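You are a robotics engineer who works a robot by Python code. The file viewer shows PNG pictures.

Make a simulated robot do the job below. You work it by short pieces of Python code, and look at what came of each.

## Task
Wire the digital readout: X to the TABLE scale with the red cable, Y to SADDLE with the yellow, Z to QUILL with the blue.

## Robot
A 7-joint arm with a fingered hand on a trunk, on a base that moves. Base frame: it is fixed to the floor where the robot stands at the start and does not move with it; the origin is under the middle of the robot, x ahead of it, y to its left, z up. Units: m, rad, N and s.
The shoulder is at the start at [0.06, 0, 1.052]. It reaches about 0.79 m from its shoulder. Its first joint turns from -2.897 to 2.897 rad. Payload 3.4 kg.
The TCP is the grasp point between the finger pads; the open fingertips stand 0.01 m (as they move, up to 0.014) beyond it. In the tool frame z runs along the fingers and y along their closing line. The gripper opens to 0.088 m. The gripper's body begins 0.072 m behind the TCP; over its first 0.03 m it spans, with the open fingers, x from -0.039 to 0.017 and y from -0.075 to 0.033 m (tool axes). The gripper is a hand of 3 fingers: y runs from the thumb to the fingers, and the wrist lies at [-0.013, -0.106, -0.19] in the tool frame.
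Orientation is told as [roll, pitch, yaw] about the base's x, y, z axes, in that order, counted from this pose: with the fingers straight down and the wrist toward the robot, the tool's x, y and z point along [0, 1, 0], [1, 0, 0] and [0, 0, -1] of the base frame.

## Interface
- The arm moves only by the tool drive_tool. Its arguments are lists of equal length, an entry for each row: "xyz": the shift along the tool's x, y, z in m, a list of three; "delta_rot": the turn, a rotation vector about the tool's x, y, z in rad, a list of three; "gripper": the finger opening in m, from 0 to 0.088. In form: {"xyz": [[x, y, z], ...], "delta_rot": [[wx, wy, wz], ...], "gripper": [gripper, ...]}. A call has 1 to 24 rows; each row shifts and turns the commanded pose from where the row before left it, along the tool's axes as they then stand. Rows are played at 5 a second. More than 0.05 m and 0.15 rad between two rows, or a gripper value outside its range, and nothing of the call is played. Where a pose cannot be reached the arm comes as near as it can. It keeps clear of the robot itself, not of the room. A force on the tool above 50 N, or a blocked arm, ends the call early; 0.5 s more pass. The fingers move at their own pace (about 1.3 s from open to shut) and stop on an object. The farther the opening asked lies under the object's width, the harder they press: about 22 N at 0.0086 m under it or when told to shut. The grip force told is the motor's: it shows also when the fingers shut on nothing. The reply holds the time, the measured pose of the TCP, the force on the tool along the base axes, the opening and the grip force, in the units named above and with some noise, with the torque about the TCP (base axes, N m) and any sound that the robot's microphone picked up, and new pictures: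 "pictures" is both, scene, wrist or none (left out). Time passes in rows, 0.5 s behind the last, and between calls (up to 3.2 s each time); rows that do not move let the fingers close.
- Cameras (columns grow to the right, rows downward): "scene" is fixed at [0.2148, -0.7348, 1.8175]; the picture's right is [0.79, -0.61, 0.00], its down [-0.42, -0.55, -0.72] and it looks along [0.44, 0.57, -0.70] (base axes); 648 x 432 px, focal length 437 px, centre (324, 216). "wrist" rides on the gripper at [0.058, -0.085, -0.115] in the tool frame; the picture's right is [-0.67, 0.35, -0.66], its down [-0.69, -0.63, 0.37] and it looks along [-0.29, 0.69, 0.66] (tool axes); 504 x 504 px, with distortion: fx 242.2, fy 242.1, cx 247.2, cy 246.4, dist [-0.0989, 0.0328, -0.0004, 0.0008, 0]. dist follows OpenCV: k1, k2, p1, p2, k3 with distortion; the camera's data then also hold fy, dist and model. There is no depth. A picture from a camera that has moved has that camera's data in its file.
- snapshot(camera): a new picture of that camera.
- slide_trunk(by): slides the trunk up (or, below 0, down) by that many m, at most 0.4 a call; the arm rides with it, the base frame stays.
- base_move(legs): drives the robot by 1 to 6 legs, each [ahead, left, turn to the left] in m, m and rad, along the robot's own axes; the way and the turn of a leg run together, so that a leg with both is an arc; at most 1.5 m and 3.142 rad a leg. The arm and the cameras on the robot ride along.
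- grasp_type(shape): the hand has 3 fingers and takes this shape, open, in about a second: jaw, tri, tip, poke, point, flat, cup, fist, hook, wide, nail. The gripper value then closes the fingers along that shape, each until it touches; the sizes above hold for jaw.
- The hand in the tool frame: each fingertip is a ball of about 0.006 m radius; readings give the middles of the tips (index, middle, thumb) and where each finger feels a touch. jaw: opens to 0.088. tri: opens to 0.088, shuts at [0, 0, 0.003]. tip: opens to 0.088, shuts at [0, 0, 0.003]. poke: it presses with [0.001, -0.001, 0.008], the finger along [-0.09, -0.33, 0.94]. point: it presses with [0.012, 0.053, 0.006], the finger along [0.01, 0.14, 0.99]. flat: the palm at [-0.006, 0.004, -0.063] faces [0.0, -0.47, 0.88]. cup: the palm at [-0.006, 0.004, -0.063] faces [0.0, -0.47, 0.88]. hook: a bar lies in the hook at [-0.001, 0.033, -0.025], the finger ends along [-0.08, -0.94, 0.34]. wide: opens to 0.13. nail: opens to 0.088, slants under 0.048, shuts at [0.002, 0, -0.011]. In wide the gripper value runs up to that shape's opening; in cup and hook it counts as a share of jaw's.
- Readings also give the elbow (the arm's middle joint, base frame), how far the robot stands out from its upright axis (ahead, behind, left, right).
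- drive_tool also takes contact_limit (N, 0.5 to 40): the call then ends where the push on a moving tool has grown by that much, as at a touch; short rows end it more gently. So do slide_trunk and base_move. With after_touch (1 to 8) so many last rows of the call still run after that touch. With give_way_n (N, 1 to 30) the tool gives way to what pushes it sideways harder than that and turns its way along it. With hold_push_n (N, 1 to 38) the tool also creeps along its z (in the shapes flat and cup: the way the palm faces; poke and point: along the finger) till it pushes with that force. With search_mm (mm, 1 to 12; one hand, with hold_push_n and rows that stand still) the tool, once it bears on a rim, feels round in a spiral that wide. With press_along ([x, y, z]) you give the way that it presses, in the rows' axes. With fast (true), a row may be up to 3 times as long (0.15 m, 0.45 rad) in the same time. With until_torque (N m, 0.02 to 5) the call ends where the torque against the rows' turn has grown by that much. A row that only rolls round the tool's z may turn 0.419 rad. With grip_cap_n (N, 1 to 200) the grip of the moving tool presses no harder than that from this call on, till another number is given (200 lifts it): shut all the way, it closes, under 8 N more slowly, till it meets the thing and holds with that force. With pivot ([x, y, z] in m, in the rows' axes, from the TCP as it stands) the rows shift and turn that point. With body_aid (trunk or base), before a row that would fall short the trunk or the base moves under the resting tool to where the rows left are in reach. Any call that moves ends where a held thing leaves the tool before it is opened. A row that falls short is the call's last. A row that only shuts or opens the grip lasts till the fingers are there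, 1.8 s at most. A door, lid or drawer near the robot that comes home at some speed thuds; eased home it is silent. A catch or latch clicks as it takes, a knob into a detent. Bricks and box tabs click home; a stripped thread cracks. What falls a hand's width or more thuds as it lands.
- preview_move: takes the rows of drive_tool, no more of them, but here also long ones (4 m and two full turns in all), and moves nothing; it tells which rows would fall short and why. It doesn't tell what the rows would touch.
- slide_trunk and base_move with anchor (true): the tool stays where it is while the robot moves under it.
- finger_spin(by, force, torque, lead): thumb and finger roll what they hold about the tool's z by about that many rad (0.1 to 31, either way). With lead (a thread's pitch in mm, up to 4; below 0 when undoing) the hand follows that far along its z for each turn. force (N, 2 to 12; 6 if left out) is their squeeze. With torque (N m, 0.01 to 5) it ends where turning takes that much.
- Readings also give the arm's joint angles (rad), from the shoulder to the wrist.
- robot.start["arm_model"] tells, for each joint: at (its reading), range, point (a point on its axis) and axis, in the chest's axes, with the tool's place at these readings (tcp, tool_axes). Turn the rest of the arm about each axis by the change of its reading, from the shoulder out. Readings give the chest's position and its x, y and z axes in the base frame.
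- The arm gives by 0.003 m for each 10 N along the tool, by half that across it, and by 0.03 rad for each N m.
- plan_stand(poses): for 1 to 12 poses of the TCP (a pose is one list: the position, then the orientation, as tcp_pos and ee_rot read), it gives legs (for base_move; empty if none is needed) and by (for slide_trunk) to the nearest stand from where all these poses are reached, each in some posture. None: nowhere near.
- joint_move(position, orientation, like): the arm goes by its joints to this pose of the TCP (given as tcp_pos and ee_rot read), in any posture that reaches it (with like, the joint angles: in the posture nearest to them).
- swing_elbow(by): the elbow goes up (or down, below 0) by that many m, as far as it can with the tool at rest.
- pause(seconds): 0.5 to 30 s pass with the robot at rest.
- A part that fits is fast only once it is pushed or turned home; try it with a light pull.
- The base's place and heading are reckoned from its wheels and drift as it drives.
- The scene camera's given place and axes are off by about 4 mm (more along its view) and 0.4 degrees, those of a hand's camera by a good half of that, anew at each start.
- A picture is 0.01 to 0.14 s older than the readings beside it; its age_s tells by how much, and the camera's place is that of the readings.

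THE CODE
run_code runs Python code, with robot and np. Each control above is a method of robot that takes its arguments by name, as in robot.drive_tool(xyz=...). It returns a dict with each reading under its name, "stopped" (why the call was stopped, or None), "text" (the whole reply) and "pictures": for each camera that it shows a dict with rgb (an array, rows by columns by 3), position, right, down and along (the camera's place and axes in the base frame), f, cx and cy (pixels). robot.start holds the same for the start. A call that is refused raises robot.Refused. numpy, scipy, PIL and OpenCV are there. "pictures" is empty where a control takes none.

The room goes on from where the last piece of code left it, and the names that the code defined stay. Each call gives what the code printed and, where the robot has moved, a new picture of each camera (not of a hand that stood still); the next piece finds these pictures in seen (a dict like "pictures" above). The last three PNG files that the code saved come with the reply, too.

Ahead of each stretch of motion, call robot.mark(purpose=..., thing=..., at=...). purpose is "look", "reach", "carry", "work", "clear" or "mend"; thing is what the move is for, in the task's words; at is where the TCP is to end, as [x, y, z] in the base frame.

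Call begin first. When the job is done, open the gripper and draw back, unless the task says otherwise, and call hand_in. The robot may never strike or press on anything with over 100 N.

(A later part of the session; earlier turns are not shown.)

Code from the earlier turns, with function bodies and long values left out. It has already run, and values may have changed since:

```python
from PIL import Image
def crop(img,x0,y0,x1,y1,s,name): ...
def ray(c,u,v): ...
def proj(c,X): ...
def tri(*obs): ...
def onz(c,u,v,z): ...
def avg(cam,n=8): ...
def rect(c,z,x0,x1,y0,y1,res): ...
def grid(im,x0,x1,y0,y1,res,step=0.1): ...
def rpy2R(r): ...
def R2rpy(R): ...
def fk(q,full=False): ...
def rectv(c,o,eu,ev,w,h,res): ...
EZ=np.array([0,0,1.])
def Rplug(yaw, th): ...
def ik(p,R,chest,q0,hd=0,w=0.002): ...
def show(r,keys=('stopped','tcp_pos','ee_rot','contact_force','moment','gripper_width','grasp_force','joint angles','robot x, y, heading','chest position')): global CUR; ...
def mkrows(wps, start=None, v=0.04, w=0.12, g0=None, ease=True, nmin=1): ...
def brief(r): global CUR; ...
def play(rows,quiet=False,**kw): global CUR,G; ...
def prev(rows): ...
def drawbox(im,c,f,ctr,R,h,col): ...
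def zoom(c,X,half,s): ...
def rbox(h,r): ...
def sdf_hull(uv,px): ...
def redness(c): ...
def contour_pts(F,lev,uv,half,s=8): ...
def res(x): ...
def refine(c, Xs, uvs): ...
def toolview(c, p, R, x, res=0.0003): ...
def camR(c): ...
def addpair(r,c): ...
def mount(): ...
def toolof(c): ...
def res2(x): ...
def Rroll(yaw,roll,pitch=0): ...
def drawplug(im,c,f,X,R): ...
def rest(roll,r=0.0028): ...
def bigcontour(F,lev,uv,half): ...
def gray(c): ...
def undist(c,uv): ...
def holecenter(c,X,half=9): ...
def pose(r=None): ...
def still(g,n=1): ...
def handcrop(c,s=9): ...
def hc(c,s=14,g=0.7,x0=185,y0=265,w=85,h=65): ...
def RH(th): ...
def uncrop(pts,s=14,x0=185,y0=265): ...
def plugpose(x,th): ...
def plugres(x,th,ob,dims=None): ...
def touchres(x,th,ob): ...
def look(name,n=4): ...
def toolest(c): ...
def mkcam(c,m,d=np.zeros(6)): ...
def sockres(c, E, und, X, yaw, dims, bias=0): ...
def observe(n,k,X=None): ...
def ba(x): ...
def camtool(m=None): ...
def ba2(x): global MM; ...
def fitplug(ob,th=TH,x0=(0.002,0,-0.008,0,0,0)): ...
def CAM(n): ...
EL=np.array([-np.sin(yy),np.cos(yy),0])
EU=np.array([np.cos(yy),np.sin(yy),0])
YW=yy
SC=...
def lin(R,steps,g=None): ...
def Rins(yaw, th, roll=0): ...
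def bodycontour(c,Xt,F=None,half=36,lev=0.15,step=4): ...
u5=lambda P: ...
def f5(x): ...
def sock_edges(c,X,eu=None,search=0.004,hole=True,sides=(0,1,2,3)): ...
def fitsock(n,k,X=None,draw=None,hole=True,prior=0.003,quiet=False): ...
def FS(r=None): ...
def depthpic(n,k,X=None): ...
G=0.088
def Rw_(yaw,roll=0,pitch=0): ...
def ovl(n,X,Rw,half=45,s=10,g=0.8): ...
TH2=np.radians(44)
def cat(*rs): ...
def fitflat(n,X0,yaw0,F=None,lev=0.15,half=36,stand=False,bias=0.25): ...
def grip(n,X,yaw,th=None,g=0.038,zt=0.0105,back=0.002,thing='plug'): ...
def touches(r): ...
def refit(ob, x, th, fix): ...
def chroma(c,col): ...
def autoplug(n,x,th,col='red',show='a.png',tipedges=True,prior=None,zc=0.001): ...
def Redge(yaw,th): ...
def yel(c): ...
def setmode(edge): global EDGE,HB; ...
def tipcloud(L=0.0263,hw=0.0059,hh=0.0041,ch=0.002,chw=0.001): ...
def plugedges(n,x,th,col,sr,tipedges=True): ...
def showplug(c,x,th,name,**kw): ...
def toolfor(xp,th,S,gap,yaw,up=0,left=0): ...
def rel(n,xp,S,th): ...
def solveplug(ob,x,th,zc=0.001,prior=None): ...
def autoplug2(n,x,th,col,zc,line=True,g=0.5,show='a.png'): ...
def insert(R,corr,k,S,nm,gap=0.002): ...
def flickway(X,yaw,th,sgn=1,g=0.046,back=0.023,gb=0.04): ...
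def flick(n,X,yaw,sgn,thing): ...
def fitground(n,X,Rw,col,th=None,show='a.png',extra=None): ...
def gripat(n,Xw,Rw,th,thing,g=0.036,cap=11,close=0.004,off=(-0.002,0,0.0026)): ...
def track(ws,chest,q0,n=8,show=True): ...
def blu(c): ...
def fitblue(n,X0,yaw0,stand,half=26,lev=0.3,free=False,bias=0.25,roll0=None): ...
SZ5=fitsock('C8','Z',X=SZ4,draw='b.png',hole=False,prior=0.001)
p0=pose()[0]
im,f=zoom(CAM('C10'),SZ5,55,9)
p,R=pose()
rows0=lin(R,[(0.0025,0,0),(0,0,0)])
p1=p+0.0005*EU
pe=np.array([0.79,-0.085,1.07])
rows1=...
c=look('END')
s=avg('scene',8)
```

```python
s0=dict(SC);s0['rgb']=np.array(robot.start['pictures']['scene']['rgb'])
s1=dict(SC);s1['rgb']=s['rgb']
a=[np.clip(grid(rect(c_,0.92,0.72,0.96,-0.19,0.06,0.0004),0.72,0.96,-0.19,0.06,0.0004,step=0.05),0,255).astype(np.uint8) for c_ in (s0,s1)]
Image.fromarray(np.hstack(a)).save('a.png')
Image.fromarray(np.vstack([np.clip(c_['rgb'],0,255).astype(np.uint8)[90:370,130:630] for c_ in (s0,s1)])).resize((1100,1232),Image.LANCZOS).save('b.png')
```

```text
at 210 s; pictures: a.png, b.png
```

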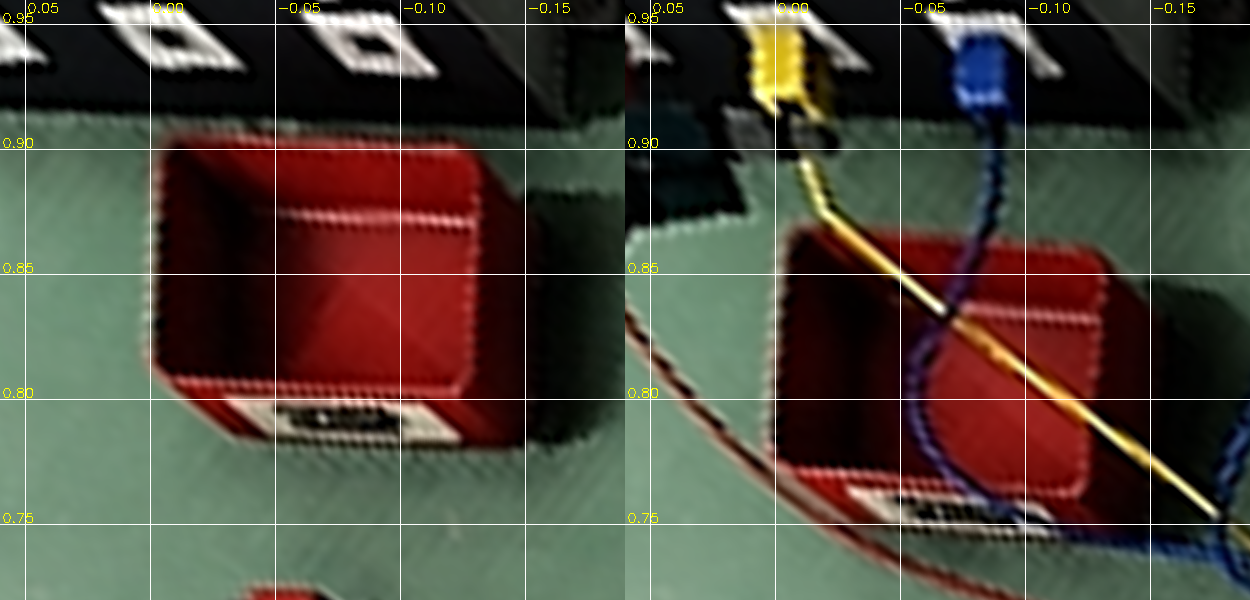

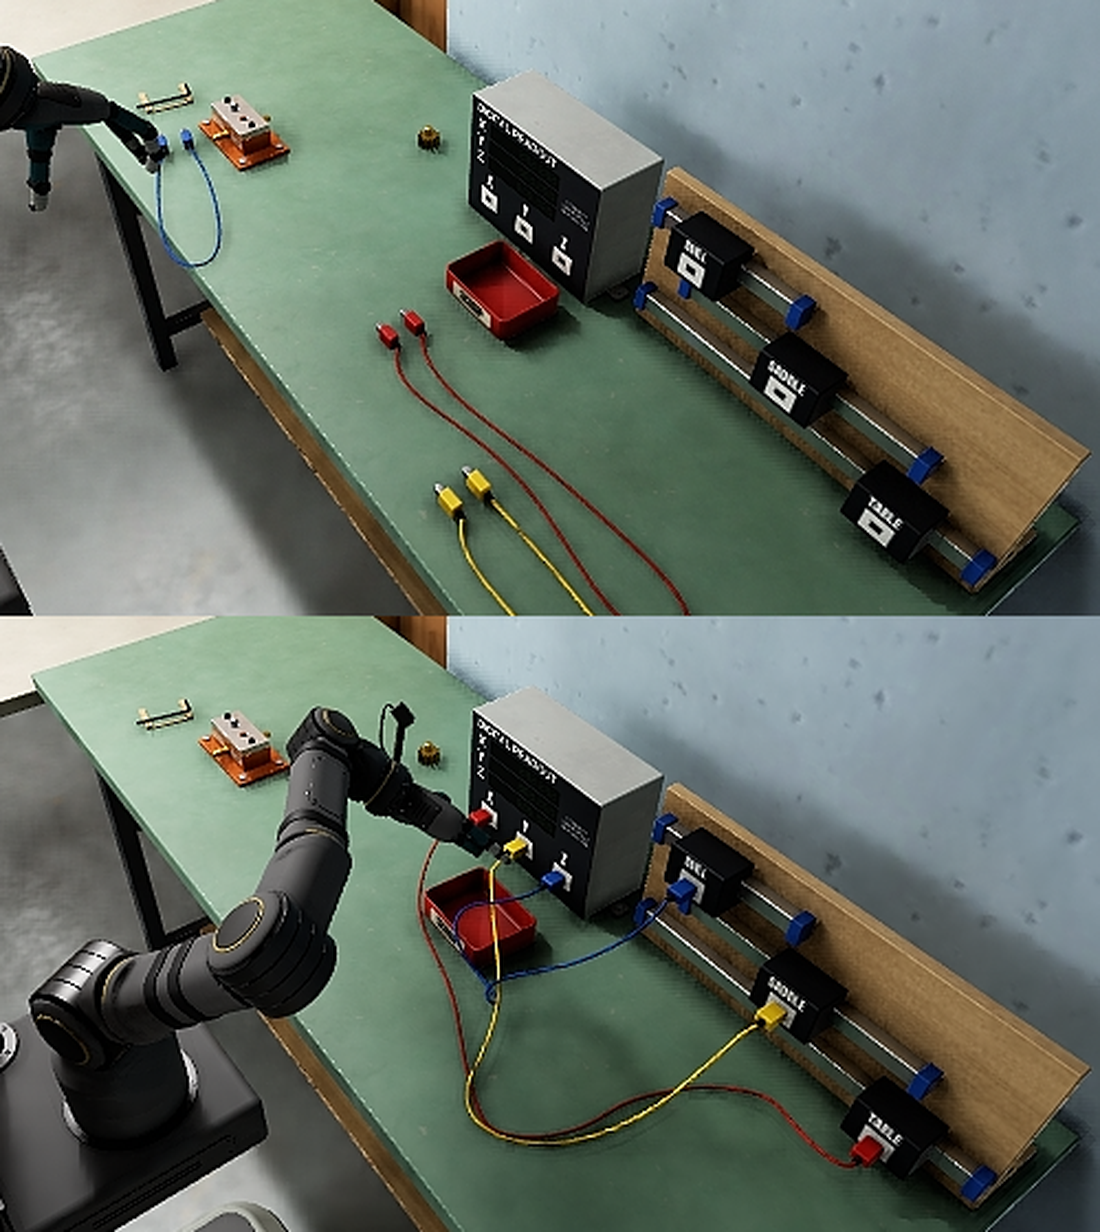

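Request:
hand_in()

```text
Handed in.
```

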